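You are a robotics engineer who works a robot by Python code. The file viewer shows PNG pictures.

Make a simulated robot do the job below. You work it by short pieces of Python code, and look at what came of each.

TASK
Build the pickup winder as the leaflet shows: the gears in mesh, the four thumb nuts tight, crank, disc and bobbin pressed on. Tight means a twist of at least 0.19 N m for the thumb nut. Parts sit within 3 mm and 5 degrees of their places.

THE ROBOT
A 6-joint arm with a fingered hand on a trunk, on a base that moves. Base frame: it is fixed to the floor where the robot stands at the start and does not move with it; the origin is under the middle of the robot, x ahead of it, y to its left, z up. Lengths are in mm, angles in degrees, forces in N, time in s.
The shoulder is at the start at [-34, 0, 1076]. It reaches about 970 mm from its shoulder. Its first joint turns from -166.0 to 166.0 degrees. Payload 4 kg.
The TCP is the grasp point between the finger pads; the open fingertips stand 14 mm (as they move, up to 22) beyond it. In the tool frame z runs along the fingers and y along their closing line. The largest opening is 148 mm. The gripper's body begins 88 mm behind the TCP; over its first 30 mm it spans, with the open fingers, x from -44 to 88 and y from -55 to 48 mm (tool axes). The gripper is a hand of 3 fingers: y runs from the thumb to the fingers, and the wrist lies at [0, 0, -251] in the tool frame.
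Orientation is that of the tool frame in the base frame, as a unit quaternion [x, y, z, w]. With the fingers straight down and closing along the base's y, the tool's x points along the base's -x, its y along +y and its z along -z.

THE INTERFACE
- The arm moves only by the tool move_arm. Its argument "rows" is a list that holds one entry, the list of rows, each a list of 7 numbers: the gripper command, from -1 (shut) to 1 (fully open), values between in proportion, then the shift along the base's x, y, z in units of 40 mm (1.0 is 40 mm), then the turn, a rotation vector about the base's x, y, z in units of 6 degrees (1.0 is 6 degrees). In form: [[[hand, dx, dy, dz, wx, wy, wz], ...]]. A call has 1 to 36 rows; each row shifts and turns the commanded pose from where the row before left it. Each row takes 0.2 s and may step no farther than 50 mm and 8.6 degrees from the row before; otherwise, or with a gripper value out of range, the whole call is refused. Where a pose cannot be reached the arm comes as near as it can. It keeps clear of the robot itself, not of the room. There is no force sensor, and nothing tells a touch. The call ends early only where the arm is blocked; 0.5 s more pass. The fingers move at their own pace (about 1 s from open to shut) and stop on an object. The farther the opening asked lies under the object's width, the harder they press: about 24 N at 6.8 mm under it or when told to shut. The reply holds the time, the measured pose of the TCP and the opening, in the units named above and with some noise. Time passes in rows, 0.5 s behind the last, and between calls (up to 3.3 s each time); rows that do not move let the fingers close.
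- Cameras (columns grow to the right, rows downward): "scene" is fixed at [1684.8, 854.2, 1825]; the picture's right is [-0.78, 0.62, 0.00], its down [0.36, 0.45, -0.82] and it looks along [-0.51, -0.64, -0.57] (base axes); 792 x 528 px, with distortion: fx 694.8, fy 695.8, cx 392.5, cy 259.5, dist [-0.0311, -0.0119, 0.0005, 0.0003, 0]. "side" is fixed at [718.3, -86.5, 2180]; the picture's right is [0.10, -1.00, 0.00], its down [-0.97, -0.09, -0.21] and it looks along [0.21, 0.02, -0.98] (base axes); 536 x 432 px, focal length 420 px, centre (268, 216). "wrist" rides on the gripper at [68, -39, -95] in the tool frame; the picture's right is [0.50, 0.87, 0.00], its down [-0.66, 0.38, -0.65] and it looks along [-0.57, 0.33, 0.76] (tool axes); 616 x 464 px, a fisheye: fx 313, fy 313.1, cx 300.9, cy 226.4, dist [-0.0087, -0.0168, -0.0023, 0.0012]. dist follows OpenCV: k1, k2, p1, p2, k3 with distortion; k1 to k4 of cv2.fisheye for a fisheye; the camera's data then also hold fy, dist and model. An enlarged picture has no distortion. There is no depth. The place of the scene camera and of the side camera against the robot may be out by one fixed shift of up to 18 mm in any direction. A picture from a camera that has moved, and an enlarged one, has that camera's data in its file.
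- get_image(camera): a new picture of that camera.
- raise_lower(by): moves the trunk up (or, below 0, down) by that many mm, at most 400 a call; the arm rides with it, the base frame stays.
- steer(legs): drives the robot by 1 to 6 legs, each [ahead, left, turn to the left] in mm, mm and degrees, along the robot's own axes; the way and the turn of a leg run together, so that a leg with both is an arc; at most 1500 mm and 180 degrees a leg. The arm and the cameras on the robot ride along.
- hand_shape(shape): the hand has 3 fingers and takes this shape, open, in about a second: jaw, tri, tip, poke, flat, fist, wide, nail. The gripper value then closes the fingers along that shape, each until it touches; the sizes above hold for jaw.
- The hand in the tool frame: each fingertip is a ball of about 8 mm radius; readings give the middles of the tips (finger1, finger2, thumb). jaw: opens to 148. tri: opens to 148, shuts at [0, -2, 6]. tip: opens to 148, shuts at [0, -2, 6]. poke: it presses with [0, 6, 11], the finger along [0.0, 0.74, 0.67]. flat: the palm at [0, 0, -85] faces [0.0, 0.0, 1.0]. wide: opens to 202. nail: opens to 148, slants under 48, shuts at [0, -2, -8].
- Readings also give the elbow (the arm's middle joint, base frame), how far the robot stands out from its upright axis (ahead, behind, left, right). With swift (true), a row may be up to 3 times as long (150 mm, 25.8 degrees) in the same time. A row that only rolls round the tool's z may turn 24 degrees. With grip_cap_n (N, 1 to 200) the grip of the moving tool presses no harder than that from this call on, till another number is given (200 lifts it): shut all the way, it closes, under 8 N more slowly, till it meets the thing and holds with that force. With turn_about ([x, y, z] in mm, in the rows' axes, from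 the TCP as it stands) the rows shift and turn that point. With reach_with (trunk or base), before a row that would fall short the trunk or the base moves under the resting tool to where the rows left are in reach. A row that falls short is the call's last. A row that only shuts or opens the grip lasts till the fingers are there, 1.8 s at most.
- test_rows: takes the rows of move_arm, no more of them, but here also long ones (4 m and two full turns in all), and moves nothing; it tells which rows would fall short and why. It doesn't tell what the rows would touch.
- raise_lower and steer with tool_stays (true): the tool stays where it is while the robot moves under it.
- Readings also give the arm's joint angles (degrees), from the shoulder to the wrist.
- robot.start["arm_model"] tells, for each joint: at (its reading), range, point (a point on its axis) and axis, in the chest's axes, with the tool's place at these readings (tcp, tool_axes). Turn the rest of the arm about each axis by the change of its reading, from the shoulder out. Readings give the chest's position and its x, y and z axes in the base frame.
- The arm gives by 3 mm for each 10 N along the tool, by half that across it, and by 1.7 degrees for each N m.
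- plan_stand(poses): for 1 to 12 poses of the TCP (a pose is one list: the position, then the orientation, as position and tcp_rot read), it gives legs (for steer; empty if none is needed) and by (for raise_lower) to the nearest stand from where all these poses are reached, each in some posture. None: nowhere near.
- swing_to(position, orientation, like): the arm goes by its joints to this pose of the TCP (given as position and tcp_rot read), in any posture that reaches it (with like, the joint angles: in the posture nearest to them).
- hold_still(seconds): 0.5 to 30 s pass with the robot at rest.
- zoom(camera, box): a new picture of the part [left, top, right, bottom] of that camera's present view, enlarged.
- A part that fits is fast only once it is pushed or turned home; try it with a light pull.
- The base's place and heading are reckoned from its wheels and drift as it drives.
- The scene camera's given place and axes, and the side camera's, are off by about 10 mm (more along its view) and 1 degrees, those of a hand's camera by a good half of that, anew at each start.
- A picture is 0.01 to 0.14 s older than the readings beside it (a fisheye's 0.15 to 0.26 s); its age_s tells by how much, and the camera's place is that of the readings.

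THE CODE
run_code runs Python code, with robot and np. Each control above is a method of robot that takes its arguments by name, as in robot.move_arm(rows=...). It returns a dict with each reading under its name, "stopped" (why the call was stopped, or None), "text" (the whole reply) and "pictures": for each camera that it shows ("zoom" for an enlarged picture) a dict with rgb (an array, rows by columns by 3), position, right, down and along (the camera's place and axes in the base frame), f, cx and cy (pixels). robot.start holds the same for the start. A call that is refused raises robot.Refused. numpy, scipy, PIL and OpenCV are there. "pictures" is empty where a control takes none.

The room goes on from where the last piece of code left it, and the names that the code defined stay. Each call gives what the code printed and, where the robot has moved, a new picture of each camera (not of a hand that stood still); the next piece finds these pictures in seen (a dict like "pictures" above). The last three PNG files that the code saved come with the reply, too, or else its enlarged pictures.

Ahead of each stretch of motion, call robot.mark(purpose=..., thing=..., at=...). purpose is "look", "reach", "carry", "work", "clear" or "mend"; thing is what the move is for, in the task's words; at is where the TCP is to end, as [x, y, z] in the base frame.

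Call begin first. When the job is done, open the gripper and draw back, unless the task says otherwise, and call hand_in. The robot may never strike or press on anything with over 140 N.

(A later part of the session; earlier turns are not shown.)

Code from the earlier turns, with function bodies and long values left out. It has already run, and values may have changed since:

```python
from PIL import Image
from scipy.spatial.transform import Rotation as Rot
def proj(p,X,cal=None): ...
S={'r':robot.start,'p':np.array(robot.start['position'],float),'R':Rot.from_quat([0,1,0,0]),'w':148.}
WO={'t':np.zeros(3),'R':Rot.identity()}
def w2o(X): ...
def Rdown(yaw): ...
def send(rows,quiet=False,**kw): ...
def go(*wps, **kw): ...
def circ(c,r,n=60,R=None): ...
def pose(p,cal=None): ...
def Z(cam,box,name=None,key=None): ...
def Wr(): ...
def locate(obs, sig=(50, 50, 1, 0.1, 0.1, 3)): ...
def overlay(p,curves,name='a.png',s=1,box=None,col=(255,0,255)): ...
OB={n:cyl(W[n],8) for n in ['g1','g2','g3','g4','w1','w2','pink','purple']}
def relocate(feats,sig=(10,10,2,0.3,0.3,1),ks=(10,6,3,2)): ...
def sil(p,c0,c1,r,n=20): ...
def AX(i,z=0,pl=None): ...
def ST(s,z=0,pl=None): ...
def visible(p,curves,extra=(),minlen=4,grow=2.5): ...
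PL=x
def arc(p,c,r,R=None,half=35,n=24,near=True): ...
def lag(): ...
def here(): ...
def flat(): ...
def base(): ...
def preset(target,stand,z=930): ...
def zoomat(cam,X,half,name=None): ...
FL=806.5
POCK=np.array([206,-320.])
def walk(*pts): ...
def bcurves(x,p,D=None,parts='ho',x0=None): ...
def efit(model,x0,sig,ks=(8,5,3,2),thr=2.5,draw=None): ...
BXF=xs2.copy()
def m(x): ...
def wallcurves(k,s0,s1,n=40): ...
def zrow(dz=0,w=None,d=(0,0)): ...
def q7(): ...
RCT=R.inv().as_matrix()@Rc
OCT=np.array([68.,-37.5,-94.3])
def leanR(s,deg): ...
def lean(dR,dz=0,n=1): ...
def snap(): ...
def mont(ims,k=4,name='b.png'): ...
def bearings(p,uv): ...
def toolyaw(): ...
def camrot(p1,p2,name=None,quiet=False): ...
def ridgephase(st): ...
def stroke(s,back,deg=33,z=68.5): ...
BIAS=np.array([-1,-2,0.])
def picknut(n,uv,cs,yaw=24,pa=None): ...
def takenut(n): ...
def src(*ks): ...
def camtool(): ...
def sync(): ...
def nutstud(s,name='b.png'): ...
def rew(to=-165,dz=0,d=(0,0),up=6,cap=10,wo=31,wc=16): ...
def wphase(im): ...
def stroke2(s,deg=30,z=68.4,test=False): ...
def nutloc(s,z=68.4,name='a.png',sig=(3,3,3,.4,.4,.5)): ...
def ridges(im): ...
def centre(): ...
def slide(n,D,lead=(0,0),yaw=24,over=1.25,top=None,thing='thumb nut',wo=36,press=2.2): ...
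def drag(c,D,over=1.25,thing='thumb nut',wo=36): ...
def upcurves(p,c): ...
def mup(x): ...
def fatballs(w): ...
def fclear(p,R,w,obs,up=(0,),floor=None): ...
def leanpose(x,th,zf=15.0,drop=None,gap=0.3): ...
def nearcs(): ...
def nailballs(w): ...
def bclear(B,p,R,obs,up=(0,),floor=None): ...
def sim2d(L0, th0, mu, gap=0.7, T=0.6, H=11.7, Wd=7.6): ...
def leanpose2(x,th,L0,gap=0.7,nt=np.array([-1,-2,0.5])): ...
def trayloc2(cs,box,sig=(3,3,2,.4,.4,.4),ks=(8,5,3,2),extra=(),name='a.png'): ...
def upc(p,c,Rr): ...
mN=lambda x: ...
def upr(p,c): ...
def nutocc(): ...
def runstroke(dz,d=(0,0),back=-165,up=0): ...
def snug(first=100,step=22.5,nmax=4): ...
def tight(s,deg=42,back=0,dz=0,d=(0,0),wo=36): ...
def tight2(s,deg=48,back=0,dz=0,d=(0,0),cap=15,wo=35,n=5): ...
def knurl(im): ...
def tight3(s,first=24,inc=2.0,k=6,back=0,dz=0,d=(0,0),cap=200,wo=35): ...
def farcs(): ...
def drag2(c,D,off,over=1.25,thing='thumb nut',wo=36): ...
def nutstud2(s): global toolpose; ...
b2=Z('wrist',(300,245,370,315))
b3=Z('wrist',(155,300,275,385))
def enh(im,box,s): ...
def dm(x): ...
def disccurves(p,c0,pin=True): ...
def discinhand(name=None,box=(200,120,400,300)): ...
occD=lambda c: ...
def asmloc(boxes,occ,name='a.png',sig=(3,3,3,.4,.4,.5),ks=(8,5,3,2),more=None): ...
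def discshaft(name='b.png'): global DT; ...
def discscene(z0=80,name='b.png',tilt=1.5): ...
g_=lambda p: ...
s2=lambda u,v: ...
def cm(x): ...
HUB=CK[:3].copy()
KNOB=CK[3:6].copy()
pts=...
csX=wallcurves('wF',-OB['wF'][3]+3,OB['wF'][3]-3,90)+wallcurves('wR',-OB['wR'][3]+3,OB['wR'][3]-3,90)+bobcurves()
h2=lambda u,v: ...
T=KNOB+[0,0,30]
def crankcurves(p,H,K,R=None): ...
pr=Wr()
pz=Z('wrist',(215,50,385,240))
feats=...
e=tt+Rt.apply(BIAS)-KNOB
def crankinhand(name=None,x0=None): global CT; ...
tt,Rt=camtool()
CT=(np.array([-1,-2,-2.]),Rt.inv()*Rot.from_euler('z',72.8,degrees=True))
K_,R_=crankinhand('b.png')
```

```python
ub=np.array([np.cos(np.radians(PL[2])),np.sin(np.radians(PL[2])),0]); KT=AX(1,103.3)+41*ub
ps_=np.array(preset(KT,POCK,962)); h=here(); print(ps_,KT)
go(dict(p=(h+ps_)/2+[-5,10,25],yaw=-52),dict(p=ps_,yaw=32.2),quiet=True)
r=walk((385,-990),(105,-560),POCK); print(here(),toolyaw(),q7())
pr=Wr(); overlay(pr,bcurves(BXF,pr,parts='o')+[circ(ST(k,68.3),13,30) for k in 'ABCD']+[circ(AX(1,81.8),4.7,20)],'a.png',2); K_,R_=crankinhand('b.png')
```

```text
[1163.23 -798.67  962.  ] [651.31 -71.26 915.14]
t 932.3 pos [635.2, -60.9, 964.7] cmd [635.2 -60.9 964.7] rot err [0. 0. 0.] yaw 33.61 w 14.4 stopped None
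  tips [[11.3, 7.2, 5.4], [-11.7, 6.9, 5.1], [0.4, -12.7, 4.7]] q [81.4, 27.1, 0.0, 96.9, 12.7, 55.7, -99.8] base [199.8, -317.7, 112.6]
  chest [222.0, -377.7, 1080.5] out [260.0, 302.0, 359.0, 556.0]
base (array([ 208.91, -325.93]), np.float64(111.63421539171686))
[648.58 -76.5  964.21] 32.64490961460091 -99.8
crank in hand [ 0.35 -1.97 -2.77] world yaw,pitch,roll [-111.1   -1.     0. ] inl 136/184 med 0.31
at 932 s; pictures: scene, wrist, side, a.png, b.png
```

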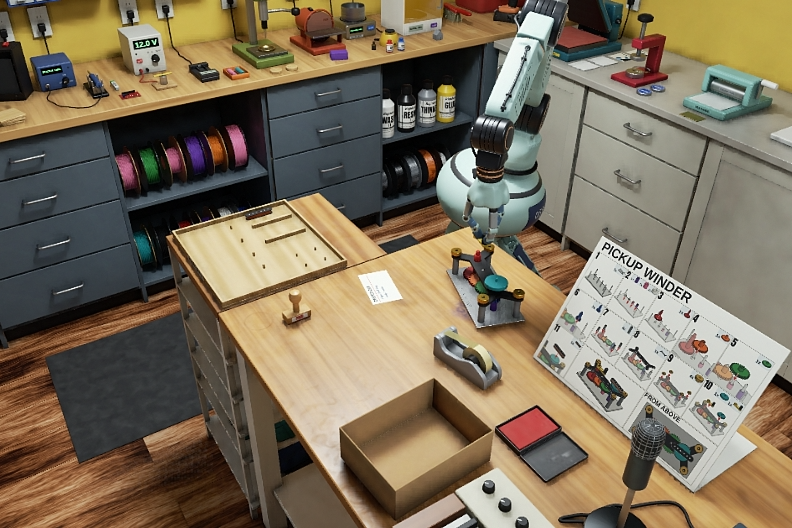

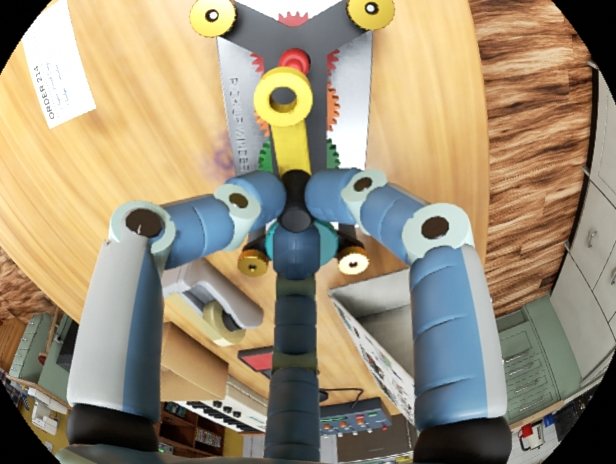

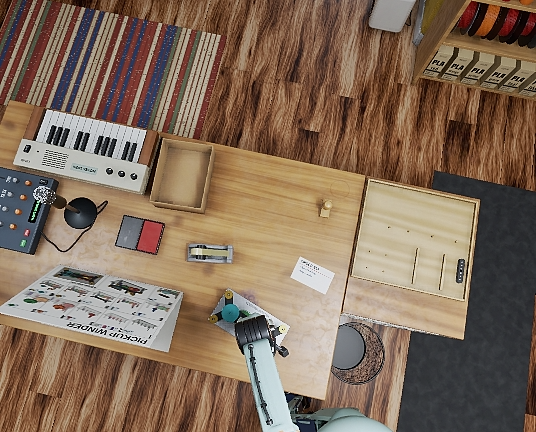

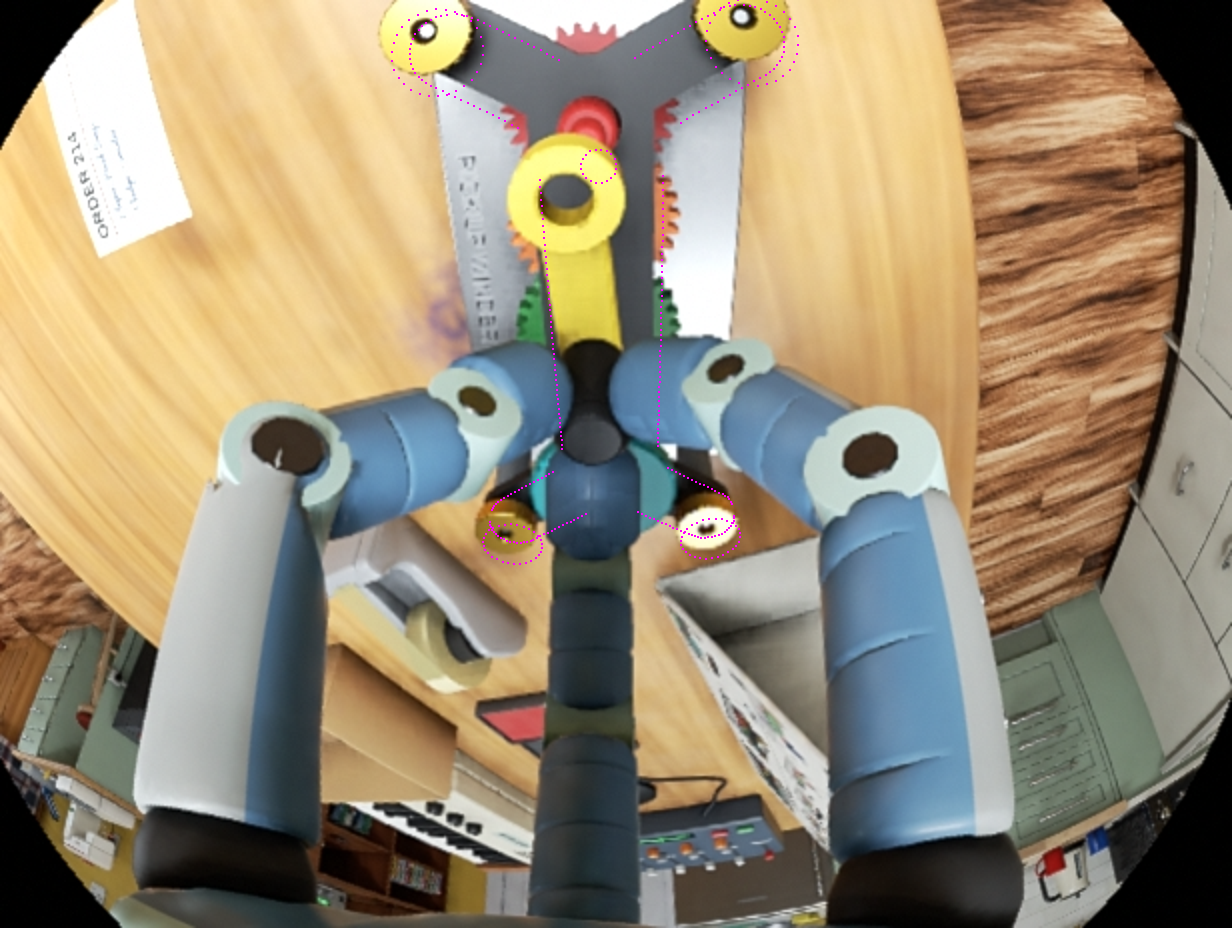

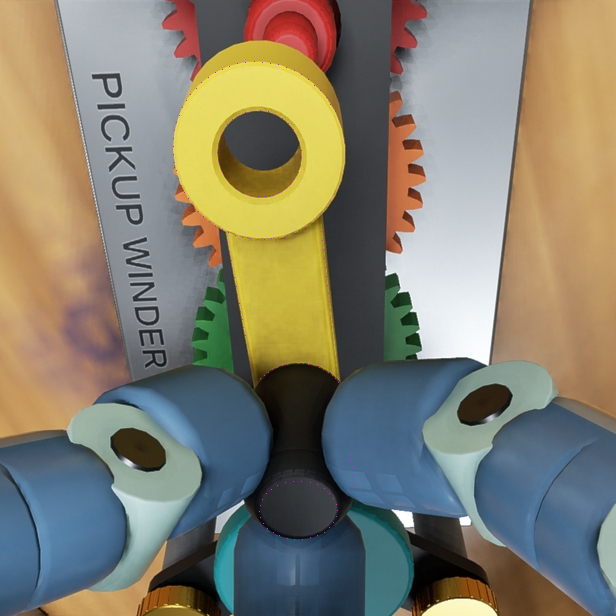

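```python
locate([(pr,ST('A',68.3),h2(425,32)),(pr,ST('B',68.3),h2(742,18)),(pr,ST('C',68.3),h2(505,534)),(pr,ST('D',68.3),h2(706,529))],sig=(30,30,3,.3,.3,1.5))
def crankocc():
    tt,Rt=camtool(); K=tt+Rt.apply(CT[0]); R=Rt*CT[1]
    return [[*(K+R.apply([41,0,z])),12.5] for z in(-23,-31)]+[[*(K+R.apply([x,0,-30])),8.5] for x in range(-4,32,5)]+[[*(K+R.apply([0,0,z])),9] for z in range(-24,1,6)]+occD(AX(4,81.5))
asmloc([(190,0,400,130)],crankocc(),'a.png'); K_,R_=crankinhand(); H_=K_+R_.apply([41,0,-21.5]); print('hub top - shaft',H_-AX(1,0))
def crankgo(ztop,extra=(0,0),v=20,yaw=True):
    tt,Rt=camtool(); K=tt+Rt.apply(CT[0]); R=Rt*CT[1]; H=K+R.apply([41,0,-21.5])
    a=R.as_euler('ZYX',degrees=True)[0]; da=((PL[2]+180-a+180)%360-180) if yaw else 0; Rz=Rot.from_euler('z',da,degrees=True)
    d=AX(1,ztop)+[*extra,0]-(tt+Rz.apply(H-tt)); print('move',d,da); flat()
    return dict(d=d,R=Rz*WO['R']*S['R'],v=v)
go(crankgo(99.5),dict(n=3))
asmloc([(190,0,400,130)],crankocc(),'a.png'); K_,R_=crankinhand('b.png'); H_=K_+R_.apply([41,0,-21.5]); print('hub top - shaft',H_-AX(1,0))
```

```text
corr [ 0.59  7.06  0.13 -0.08  0.01 -0.17] res [[-0.3, 0.1], [0.3, 0.1], [-0.1, 0.0], [0.0, -0.3]]
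reloc [ 0.5   0.27 -0.31 -0.01  0.03  0.04] inl 436/528 med 0.39 | WO rot [-0.09  0.05 -1.09] tcp world [649.67 -69.17 964.03] odom [635.2, -60.9, 964.7]
crank in hand [ 0.36 -1.95 -2.77] world yaw,pitch,roll [-111.2   -1.1    0.1] inl 134/184 med 0.29
hub top - shaft [  3.25  -0.89 133.64]
move [ -0.16  -0.33 -34.14] -4.435709443128303
t 933.6 pos [635.5, -58.5, 930.2] cmd [635.04 -61.23 930.56] rot err [0.74 0.79 0.15] yaw 29.33 w 14.4 stopped None
  tips [[11.3, 7.2, 5.4], [-11.7, 6.9, 5.1], [0.4, -12.7, 4.7]] q [80.7, 29.7, 0.0, 98.8, 13.6, 51.1, -96.2] base [199.9, -317.2, 112.6]
reloc [-1.06 -4.81  1.21  0.18  0.04 -0.05] inl 359/413 med 0.39 | WO rot [ 0.18  0.04 -1.15] tcp world [648.95 -71.59 930.73] odom [635.5, -58.5, 930.2]
crank in hand [ 0.31 -1.84 -2.81] world yaw,pitch,roll [-116.4   -0.9    0.1] inl 134/179 med 0.26
hub top - shaft [ -1.76  -0.22 100.05]
at 934 s; pictures: scene, wrist, side, a.png, b.png
```

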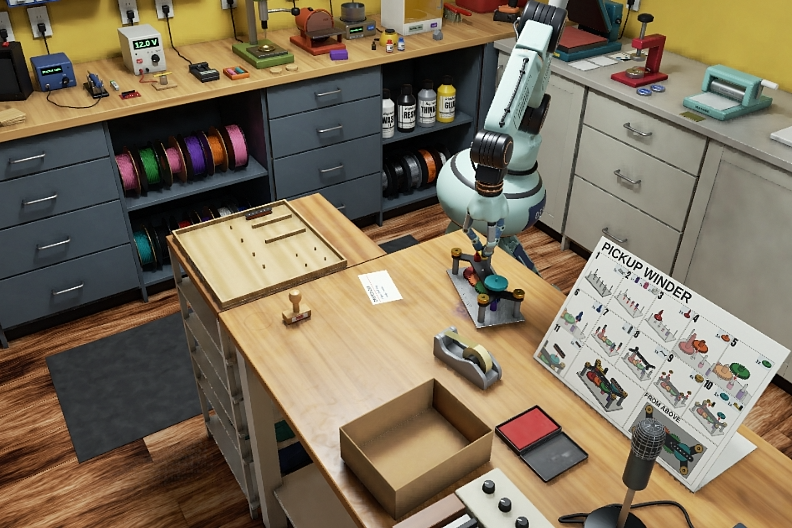

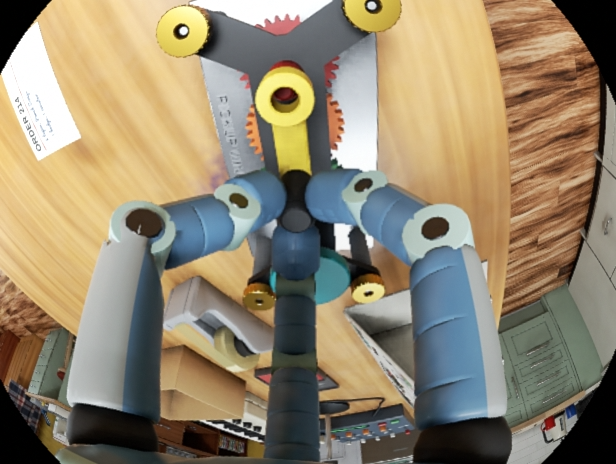

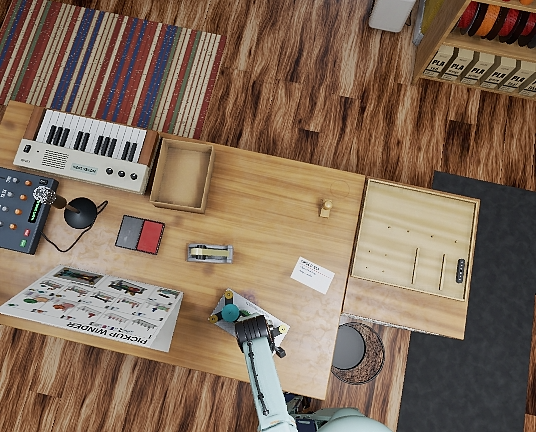

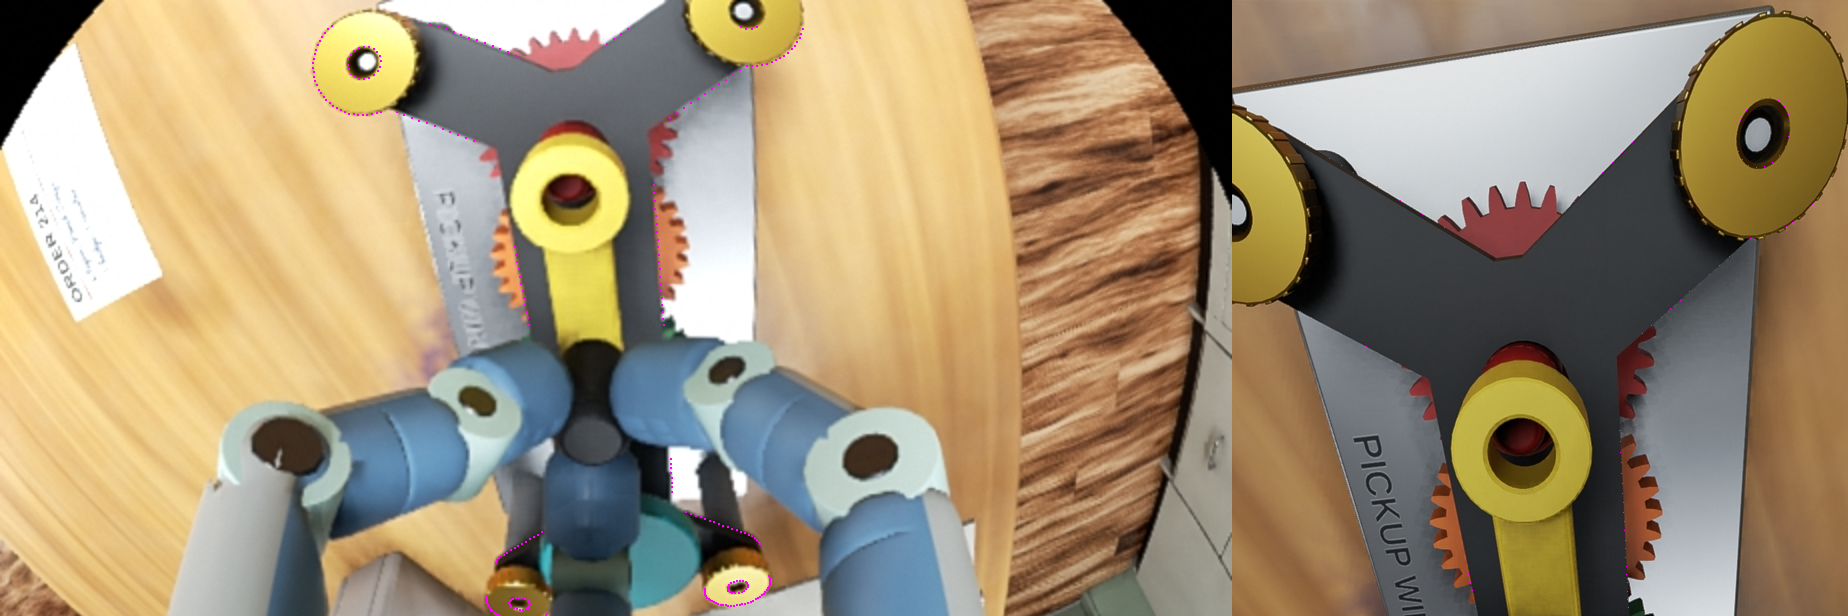

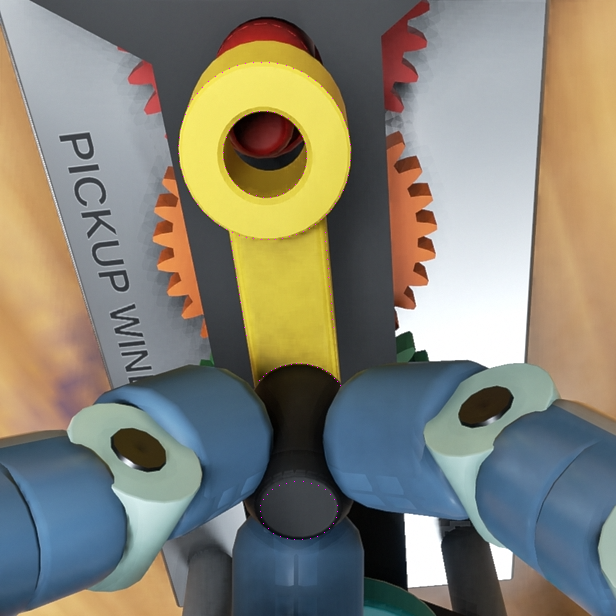

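```python
def hubshaft(name='a.png'):
    K_,R_=crankinhand(); H=K_+R_.apply([41,0,-21.5]); Hb=K_+R_.apply([41,0,-33.4]); pz=Z('wrist',(255,65,315,125))
    c=AX(1,81.8); L=[circ(c,3.05,40)-c]
    x,q=efit(lambda x:[(pz,c+[x[0],x[1],0]+L[0])],[0,0],[1,1],ks=(12,8,5,3),thr=1.0); print('tip seen at',x,q,'hub bottom - tip',Hb-c-[x[0],x[1],0])
    ps=zoomat('scene',AX(1,85),14); g=dict(pz); g['rgb']=np.clip(255*(pz['rgb']/255.)**.6,0,255).astype(np.uint8)
    a=overlay(g,[c+[x[0],x[1],0]+L[0],circ(Hb+[0,0,.6],5.3,60),circ(H-[0,0,.6],5.3,60)],None); b=overlay(ps,[circ(H,10.85,60),arc(ps,Hb,10.85,None,85,40)]+sil(ps,AX(1,71),AX(1,79),4.7,10)+sil(ps,AX(1,58),AX(1,68),8.4,10),None)
    Image.fromarray(np.hstack([np.array(a)[46:570],np.array(b)[:524]])).save(name); return Hb-c-[x[0],x[1],0]
e=hubshaft()
```

```text
crank in hand [ 0.33 -1.81 -2.81] world yaw,pitch,roll [-116.4   -1.     0.1] inl 133/179 med 0.25
tip seen at [0.26 0.55] inl 16/40 med 0.86 hub bottom - tip [-2.09 -0.97  6.37]
at 934 s; pictures: a.png
```

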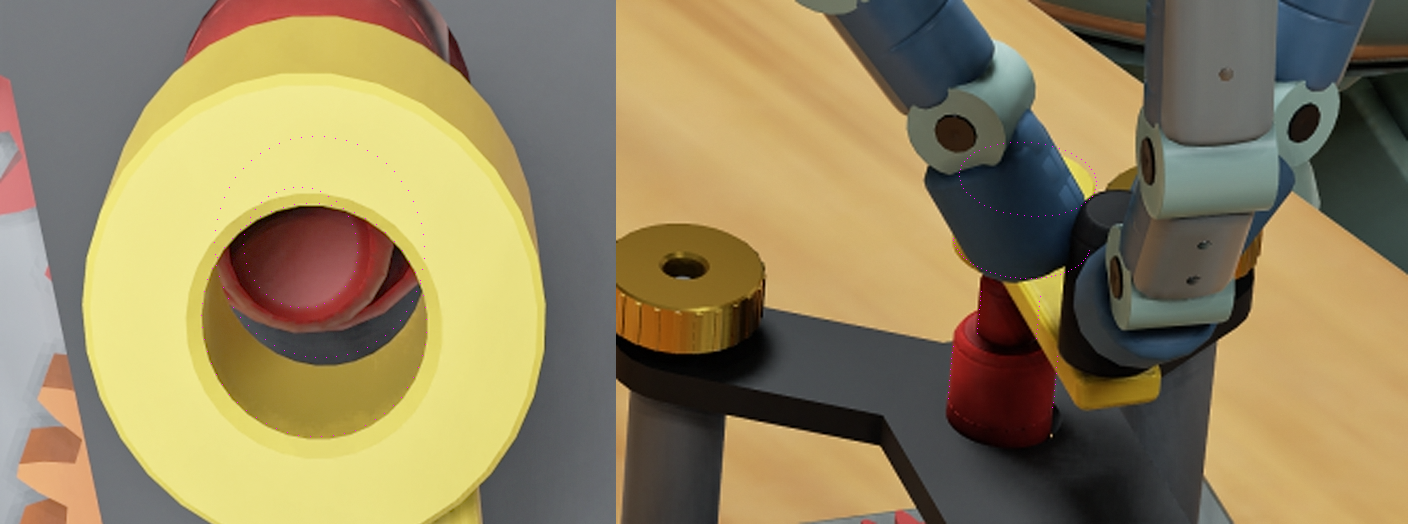

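```python
flat(); go(dict(d=[1.9,0.7,-4.3],n=2),dict(n=3))
asmloc([(190,0,400,130)],crankocc(),None); e=hubshaft()
```

```text
t 934.7 pos [636.6, -59.2, 926.0] cmd [636.93 -60.49 926.26] rot err [0.74 0.79 0.15] yaw 29.33 w 14.4 stopped None
  tips [[11.3, 7.2, 5.4], [-11.7, 6.9, 5.1], [0.4, -12.7, 4.7]] q [80.8, 30.3, 0.0, 98.7, 13.7, 50.6, -96.4] base [200.0, -317.2, 112.6]
reloc [ 1.02  2.34 -0.1   0.25 -0.11 -0.02] inl 386/469 med 0.43 | WO rot [ 0.26 -0.11 -1.17] tcp world [651.06 -69.96 926.44] odom [636.6, -59.2, 926.0]
crank in hand [ 0.31 -1.83 -2.81] world yaw,pitch,roll [-116.4   -0.9    0.2] inl 133/179 med 0.26
tip seen at [0.27 0.49] inl 14/40 med 1.33 hub bottom - tip [-0.27 -1.28  1.62]
at 935 s; pictures: scene, wrist, side, a.png
```

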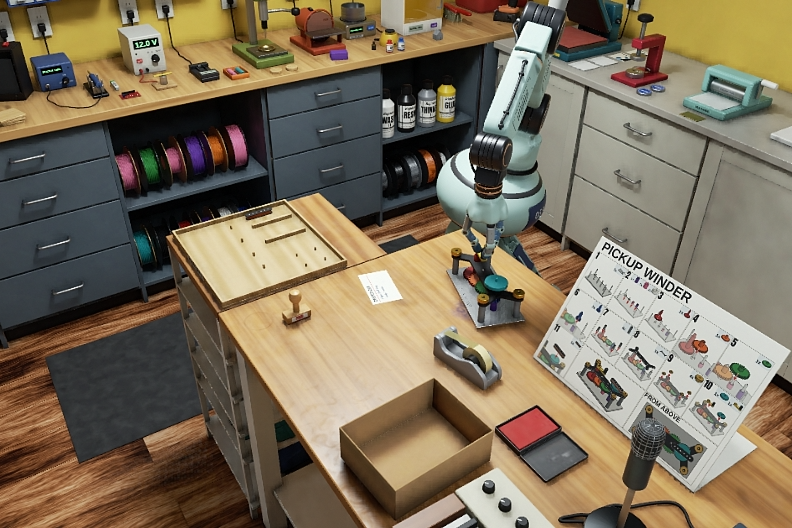

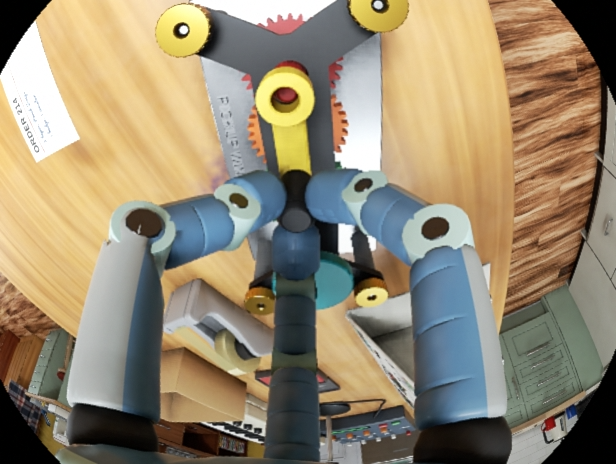

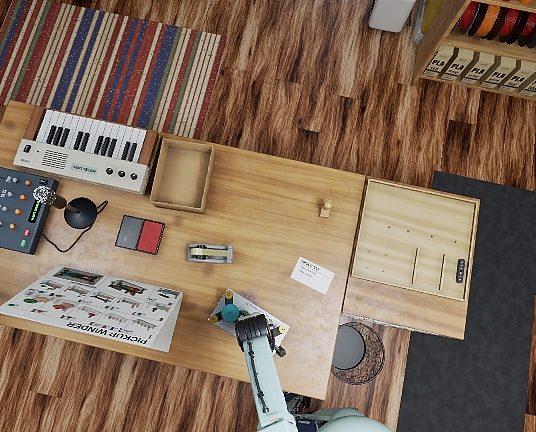

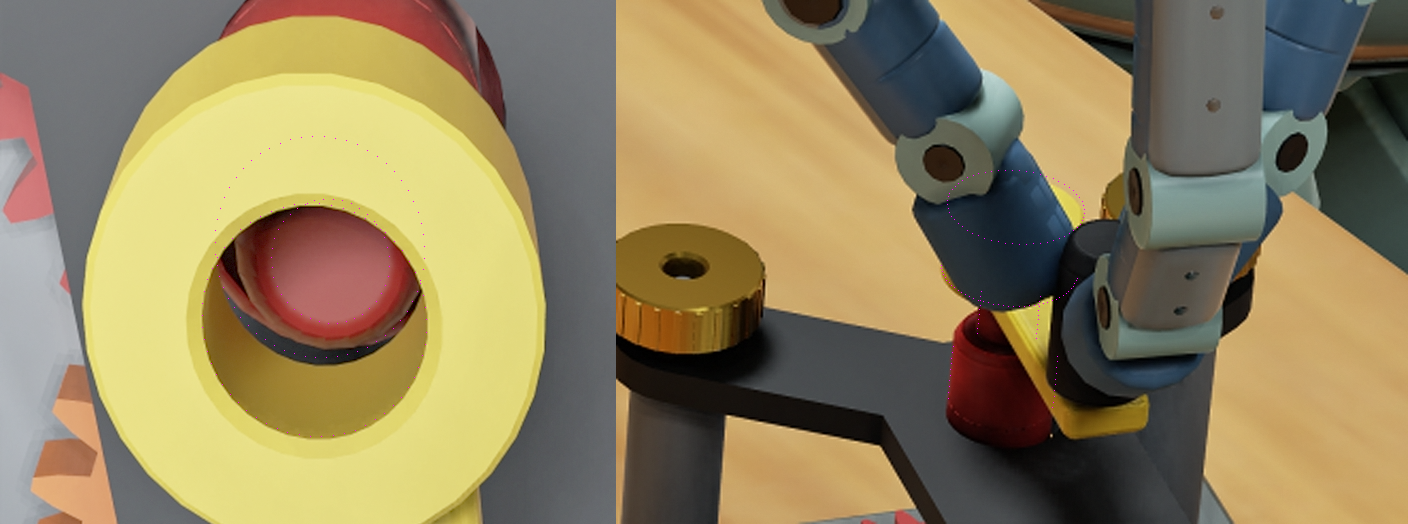

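```python
flat(); go(dict(d=[0.1,1.5,-1.8],n=1),dict(d=[0,0.3,-12.2],n=6),dict(n=3))
asmloc([(190,0,400,130)],crankocc(),None); e=hubshaft(); print(lag())
```

```text
t 936.8 pos [638.7, -58.8, 913.9] cmd [636.99 -58.69 912.26] rot err [0.74 0.79 0.15] yaw 29.33 w 14.5 stopped None
  tips [[11.3, 7.2, 5.4], [-11.7, 6.9, 5.1], [0.4, -12.7, 4.7]] q [80.3, 31.5, 0.0, 98.8, 13.9, 49.3, -96.4] base [199.9, -317.2, 112.6]
reloc [ 0.03 -0.94 -0.8   0.14  0.03  0.1 ] inl 360/407 med 0.43 | WO rot [ 0.14  0.03 -1.06] tcp world [653.19 -70.54 913.53] odom [638.7, -58.8, 913.9]
crank in hand [ 0.25 -1.86 -3.26] world yaw,pitch,roll [-115.8   -2.7   -0.1] inl 131/180 med 0.25
tip seen at [ 0.15 -0.29] inl 11/40 med 0.96 hub bottom - tip [ 0.24  0.5  -8.9 ]
[ 1.71 -0.11  1.64]
at 937 s; pictures: scene, wrist, side, a.png
```

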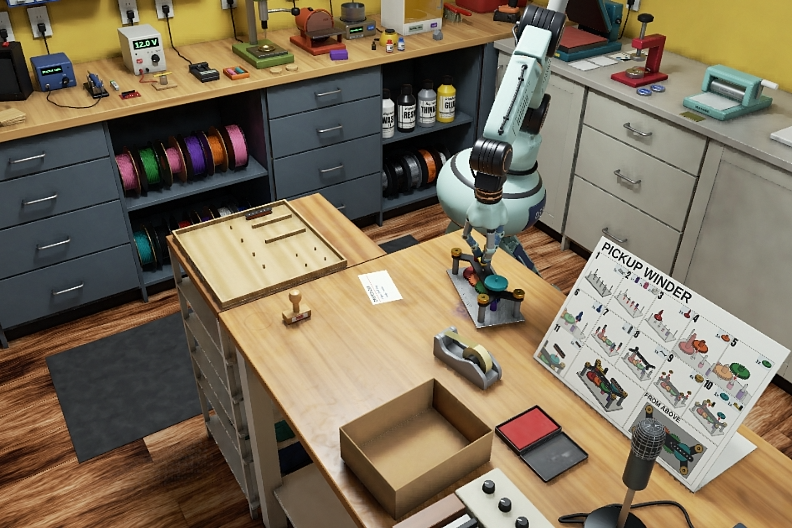

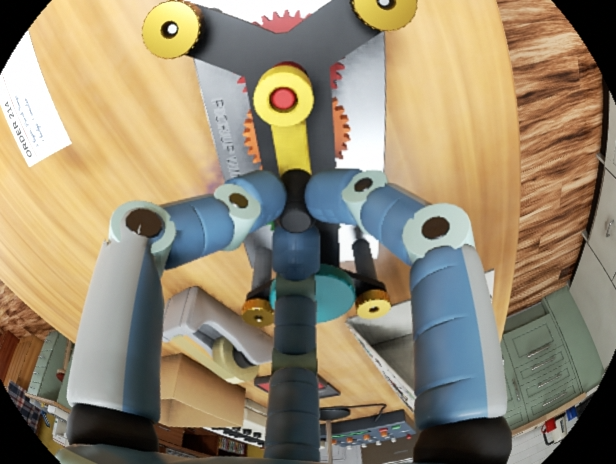

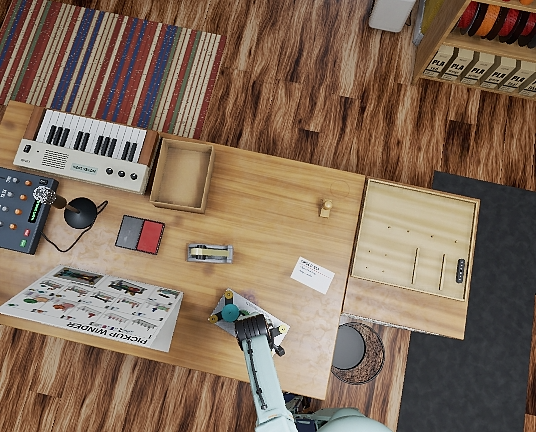

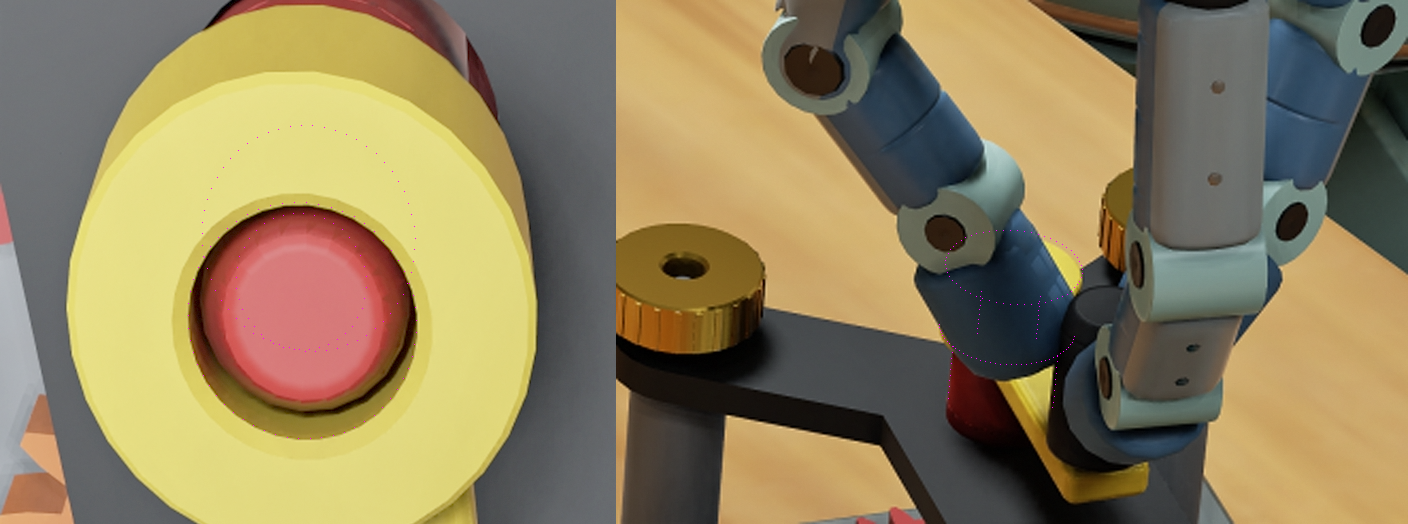

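```python
robot.mark(purpose='work',thing='crank',at=[float(v) for v in w2o(AX(1,81.8+14.3))])
flat(); send(zrow(1,32),quiet=True)
tt,Rt=camtool(); off=tt-here(); yw=PL[2]-90
T=AX(1,84.8+14.3+7)-Rdown(yw).apply(BIAS)
go(dict(d=[0,0,24],n=2),dict(p=(T+here())/2*[1,1,0]+[0,0,PL[3]+127],yaw=0,w=14),dict(p=T+[0,0,14],yaw=yw+2,w=0),dict(p=T,yaw=yw,n=2),dict(n=3),grip_cap_n=200)
def crankscene(z0=84.8,name='b.png',ang=None):
    ang=PL[2] if ang is None else ang; ps=zoomat('scene',AX(1,84)+20*ub,16); H0=AX(1,z0); R0=Rot.from_euler('z',ang,degrees=True)
    K0=H0+R0.apply([41,0,21.5]); ko=[[*(K0-[0,0,z]),8.3] for z in range(4,26,3)]
    L=[R0.inv().apply(C-H0) for C in visible(ps,[circ(H0,10.85,70),arc(ps,H0-[0,0,11.6],10.85,None,85,40)],ko+[[*(H0+R0.apply([x,0,-8.5])),6.5] for x in range(14,44,4)],grow=.5)+visible(ps,[circ(K0,5.4,30)]+sil(ps,K0-[0,0,4],K0-[0,0,24],7.95,16)+[arc(ps,K0-[0,0,26.4],7.7,None,60,20)],grow=.5)]
    def m(x): Rr=R0*Rot.from_rotvec(np.radians([x[3],x[4],x[5]])); return [(ps,H0+x[:3]+Rr.apply(Q)) for Q in L]
    x,q=efit(m,np.zeros(6),[.4,.4,4,1.5,2,5],ks=(20,14,9,5,3,2),thr=1.5); print('crank hub top %.2f bearing %.1f (bridge %.1f) roll %.1f pitch %.1f'%(z0+x[2],ang+x[5],PL[2],x[3],x[4]),x[:2],q)
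    if name: overlay(ps,[C for _,C in m(x)],name)
    return x
x=crankscene(84.8)
ck=[[*(AX(1,80)),13]]+[[*(AX(1,75)+s*ub),8.5] for s in range(10,48,5)]+[[*(AX(1,z)+41*ub),9] for z in range(80,106,5)]+occD(AX(4,81.5))
asmloc([(150,0,460,200)],ck,'a.png'); print('hand axis - shaft',centre()-AX(1,0),S['r']['fingertips'])
```

```text
t 940.5 pos [621.8, -95.0, 919.9] cmd [619.68 -94.6  918.31] rot err [ 1.12 -0.24  0.22] yaw -24.37 w 0.0 stopped None
  tips [[6.0, 2.8, 6.0], [-4.2, 3.6, 5.8], [0.6, -4.6, 5.6]] q [82.9, 26.6, 0.0, 107.2, 14.7, 45.1, -46.3] base [200.0, -317.2, 112.6]
crank hub top 83.94 bearing 64.6 (bridge 64.3) roll 0.1 pitch 1.5 [ 0.23 -0.21] inl 84/133 med 0.53
reloc [-0.27  0.57  1.88 -0.19  0.1  -0.13] inl 258/315 med 0.34 | WO rot [-0.19  0.1  -1.19] tcp world [ 635.36 -105.86  921.42] odom [621.8, -95.0, 919.9]
hand axis - shaft [  2.94   2.27 107.84] [[6.0, 2.8, 6.0], [-4.2, 3.6, 5.8], [0.6, -4.6, 5.6]]
at 941 s; pictures: scene, wrist, side, b.png, a.png
```

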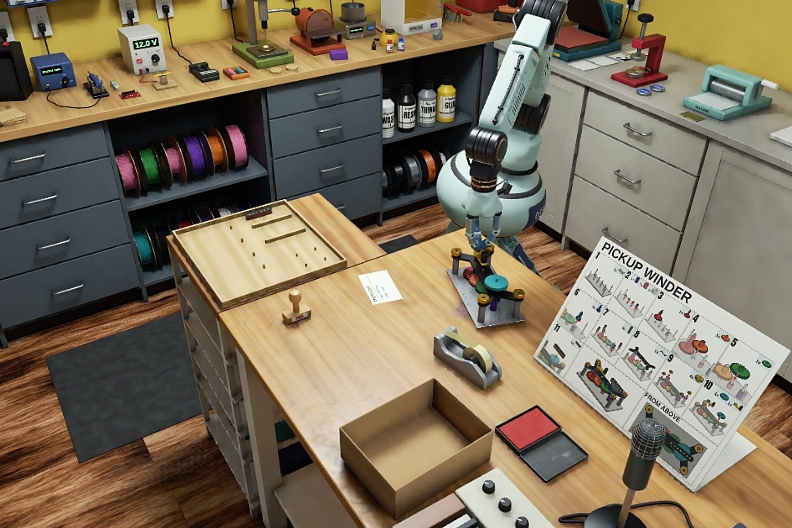

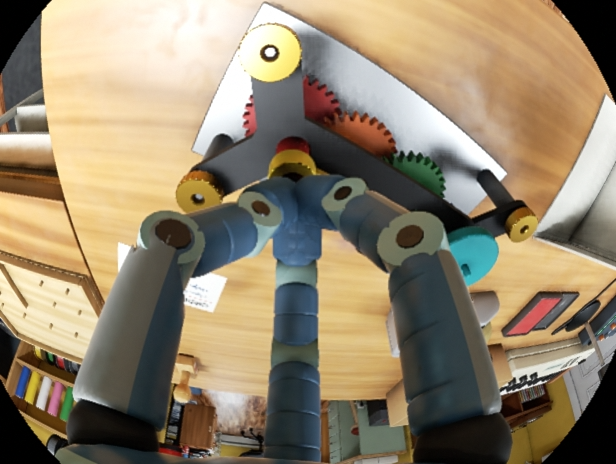

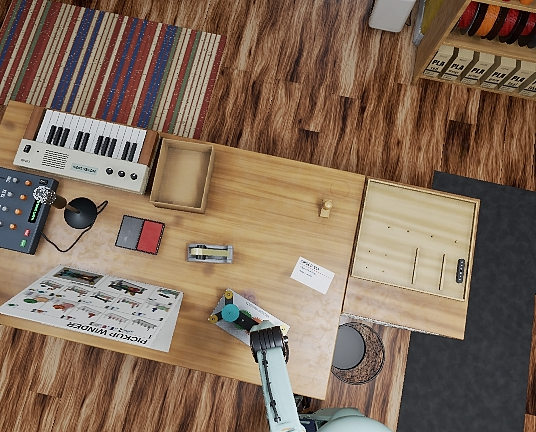

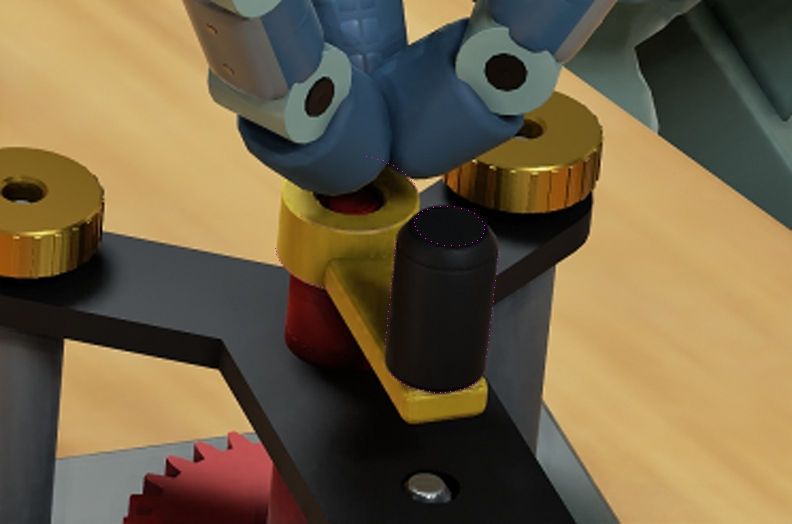

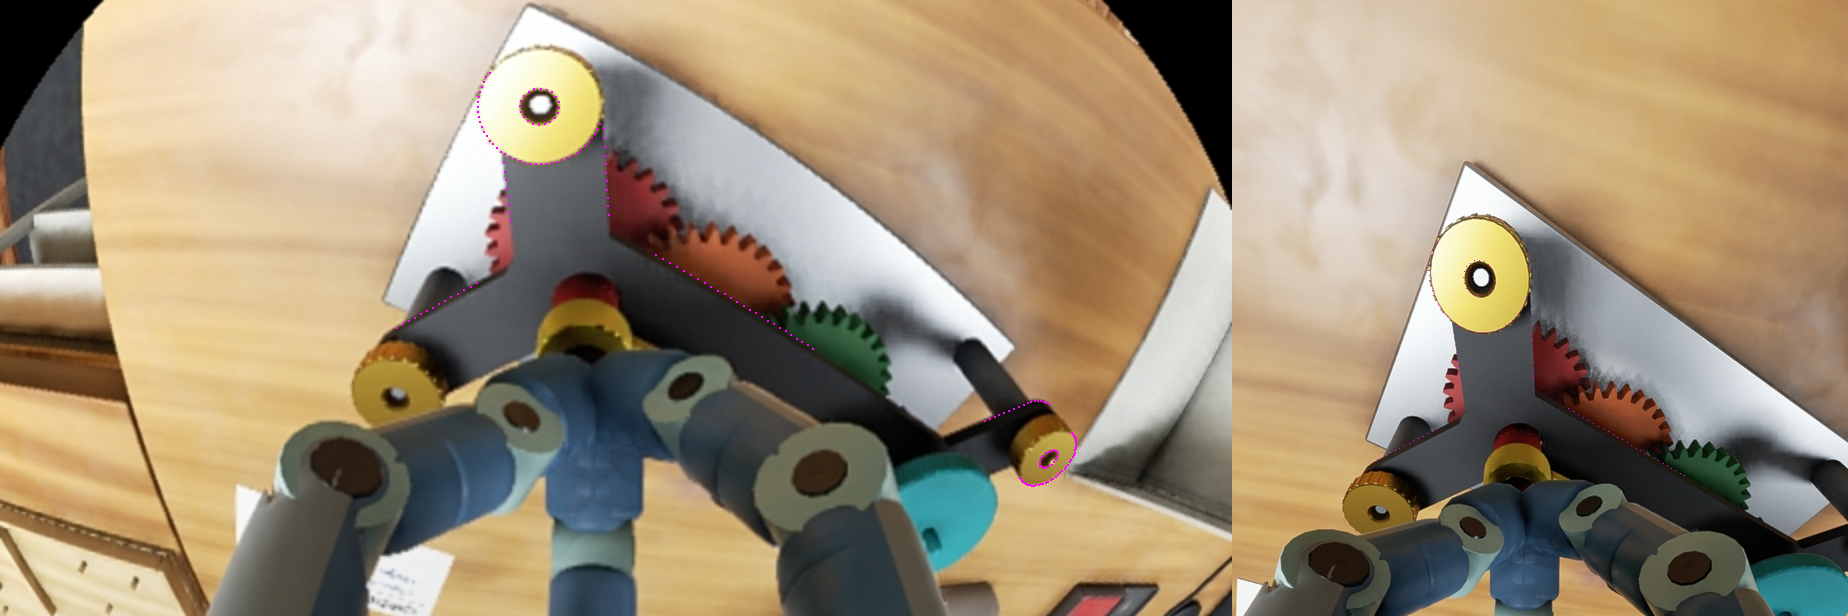

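```python
flat(); go(dict(d=[-2.6,-2.0,-6],n=2),dict(d=[0,0,-9.5],n=4),dict(n=3))
x=crankscene(83); print(lag(),S['r']['fingertips']); asmloc([(150,0,460,200)],ck,None); print('hand axis - shaft',centre()-AX(1,0))
```

```text
t 942.4 pos [617.6, -96.6, 909.8] cmd [617.13 -96.65 902.81] rot err [ 1.1  -0.36  0.22] yaw -24.37 w 0.0 stopped None
  tips [[5.9, 4.9, 5.9], [-4.2, 3.6, 5.8], [0.6, -4.6, 5.6]] q [82.8, 27.2, 0.0, 108.4, 15.1, 43.3, -46.8] base [200.0, -317.2, 112.6]
crank hub top 83.30 bearing 64.5 (bridge 64.3) roll 0.0 pitch 0.7 [ 0.12 -0.12] inl 79/111 med 0.45
[0.47 0.05 6.99] [[5.9, 4.9, 5.9], [-4.2, 3.6, 5.8], [0.6, -4.6, 5.6]]
reloc [ 0.58  0.72  0.15 -0.19  0.12 -0.12] inl 235/275 med 0.31 | WO rot [-0.19  0.12 -1.31] tcp world [ 631.71 -106.64  911.47] odom [617.6, -96.6, 909.8]
hand axis - shaft [-0.09 -0.4  97.83]
at 942 s; pictures: scene, wrist, side, b.png
```

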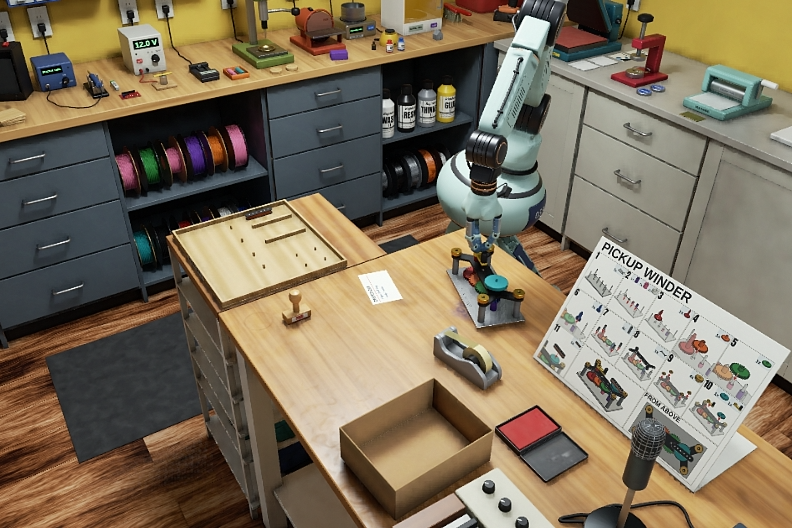

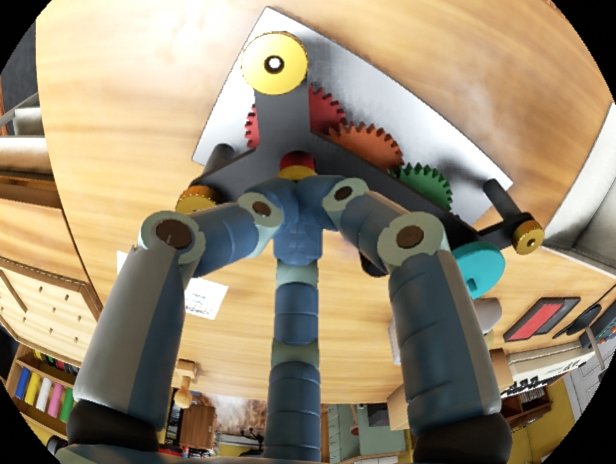

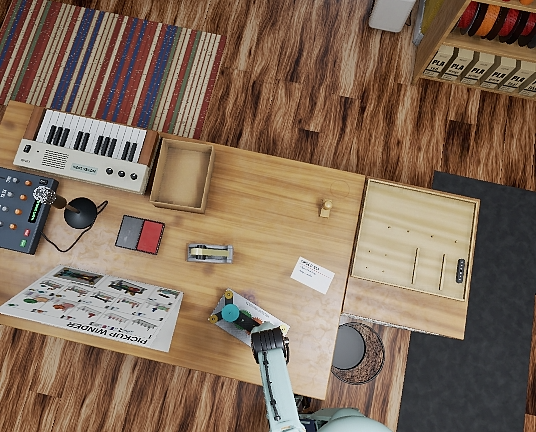

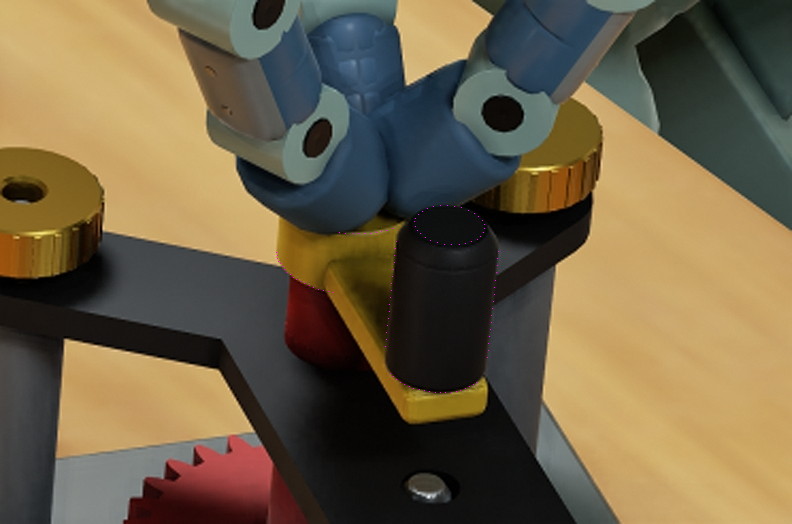

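```python
Rb=Rot.from_rotvec(np.radians([-0.63,-0.25,-0.67])); WOb=dict(R=Rb,t=np.array([657.22,-159.37,894.88])-Rb.apply([647.7,-147.9,891.9]))
q2=dict(b2); q2['WO']=WOb; q2['rgb']=np.clip(255*(b2['rgb']/170.)**.6,0,255).astype(np.uint8)
q3=dict(b3); q3['WO']=WOb
def axz(p,i,uv,r=0):
    # height on axis i at which the near point of a circle of radius r falls on row uv[1]
    zs=np.linspace(50,90,801); c=AX(i,0); o=pose(p)[0]; v=(o-c)*[1,1,0]; v/=np.linalg.norm(v)
    U=proj(p,c+r*v+zs[:,None]*[0,0,1]); k=np.argmin(abs(U[:,1]-uv[1])); return round(zs[k],1),U[k].round(0)
print('red: top',axz(q2,1,(284,482)),'tip base',axz(q2,1,(284,309),4.7),'shaft base',axz(q2,1,(284,100),8.4))
f=lambda u,v:(390+u/6,250+v/6)
print('blue: top',axz(q3,4,f(358,838)),'tip base',axz(q3,4,f(405,481),4.6),'shaft base',axz(q3,4,f(455,197),7.4))
Image.fromarray(np.array(overlay(q2,[circ(AX(1,z),r,60) for z,r in((56,8.4),(71.8,4.7),(71.8,7.2),(81.8,3.05))],None,2))).save('a.png')
```

```text
red: top (np.float64(83.8), array([291., 482.])) tip base (np.float64(72.9), array([278., 309.])) shaft base (np.float64(56.1), array([262., 100.]))
blue: top (np.float64(72.4), array([449., 390.])) tip base (np.float64(63.6), array([460., 330.])) shaft base (np.float64(56.0), array([468., 283.]))
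at 942 s; pictures: a.png
```

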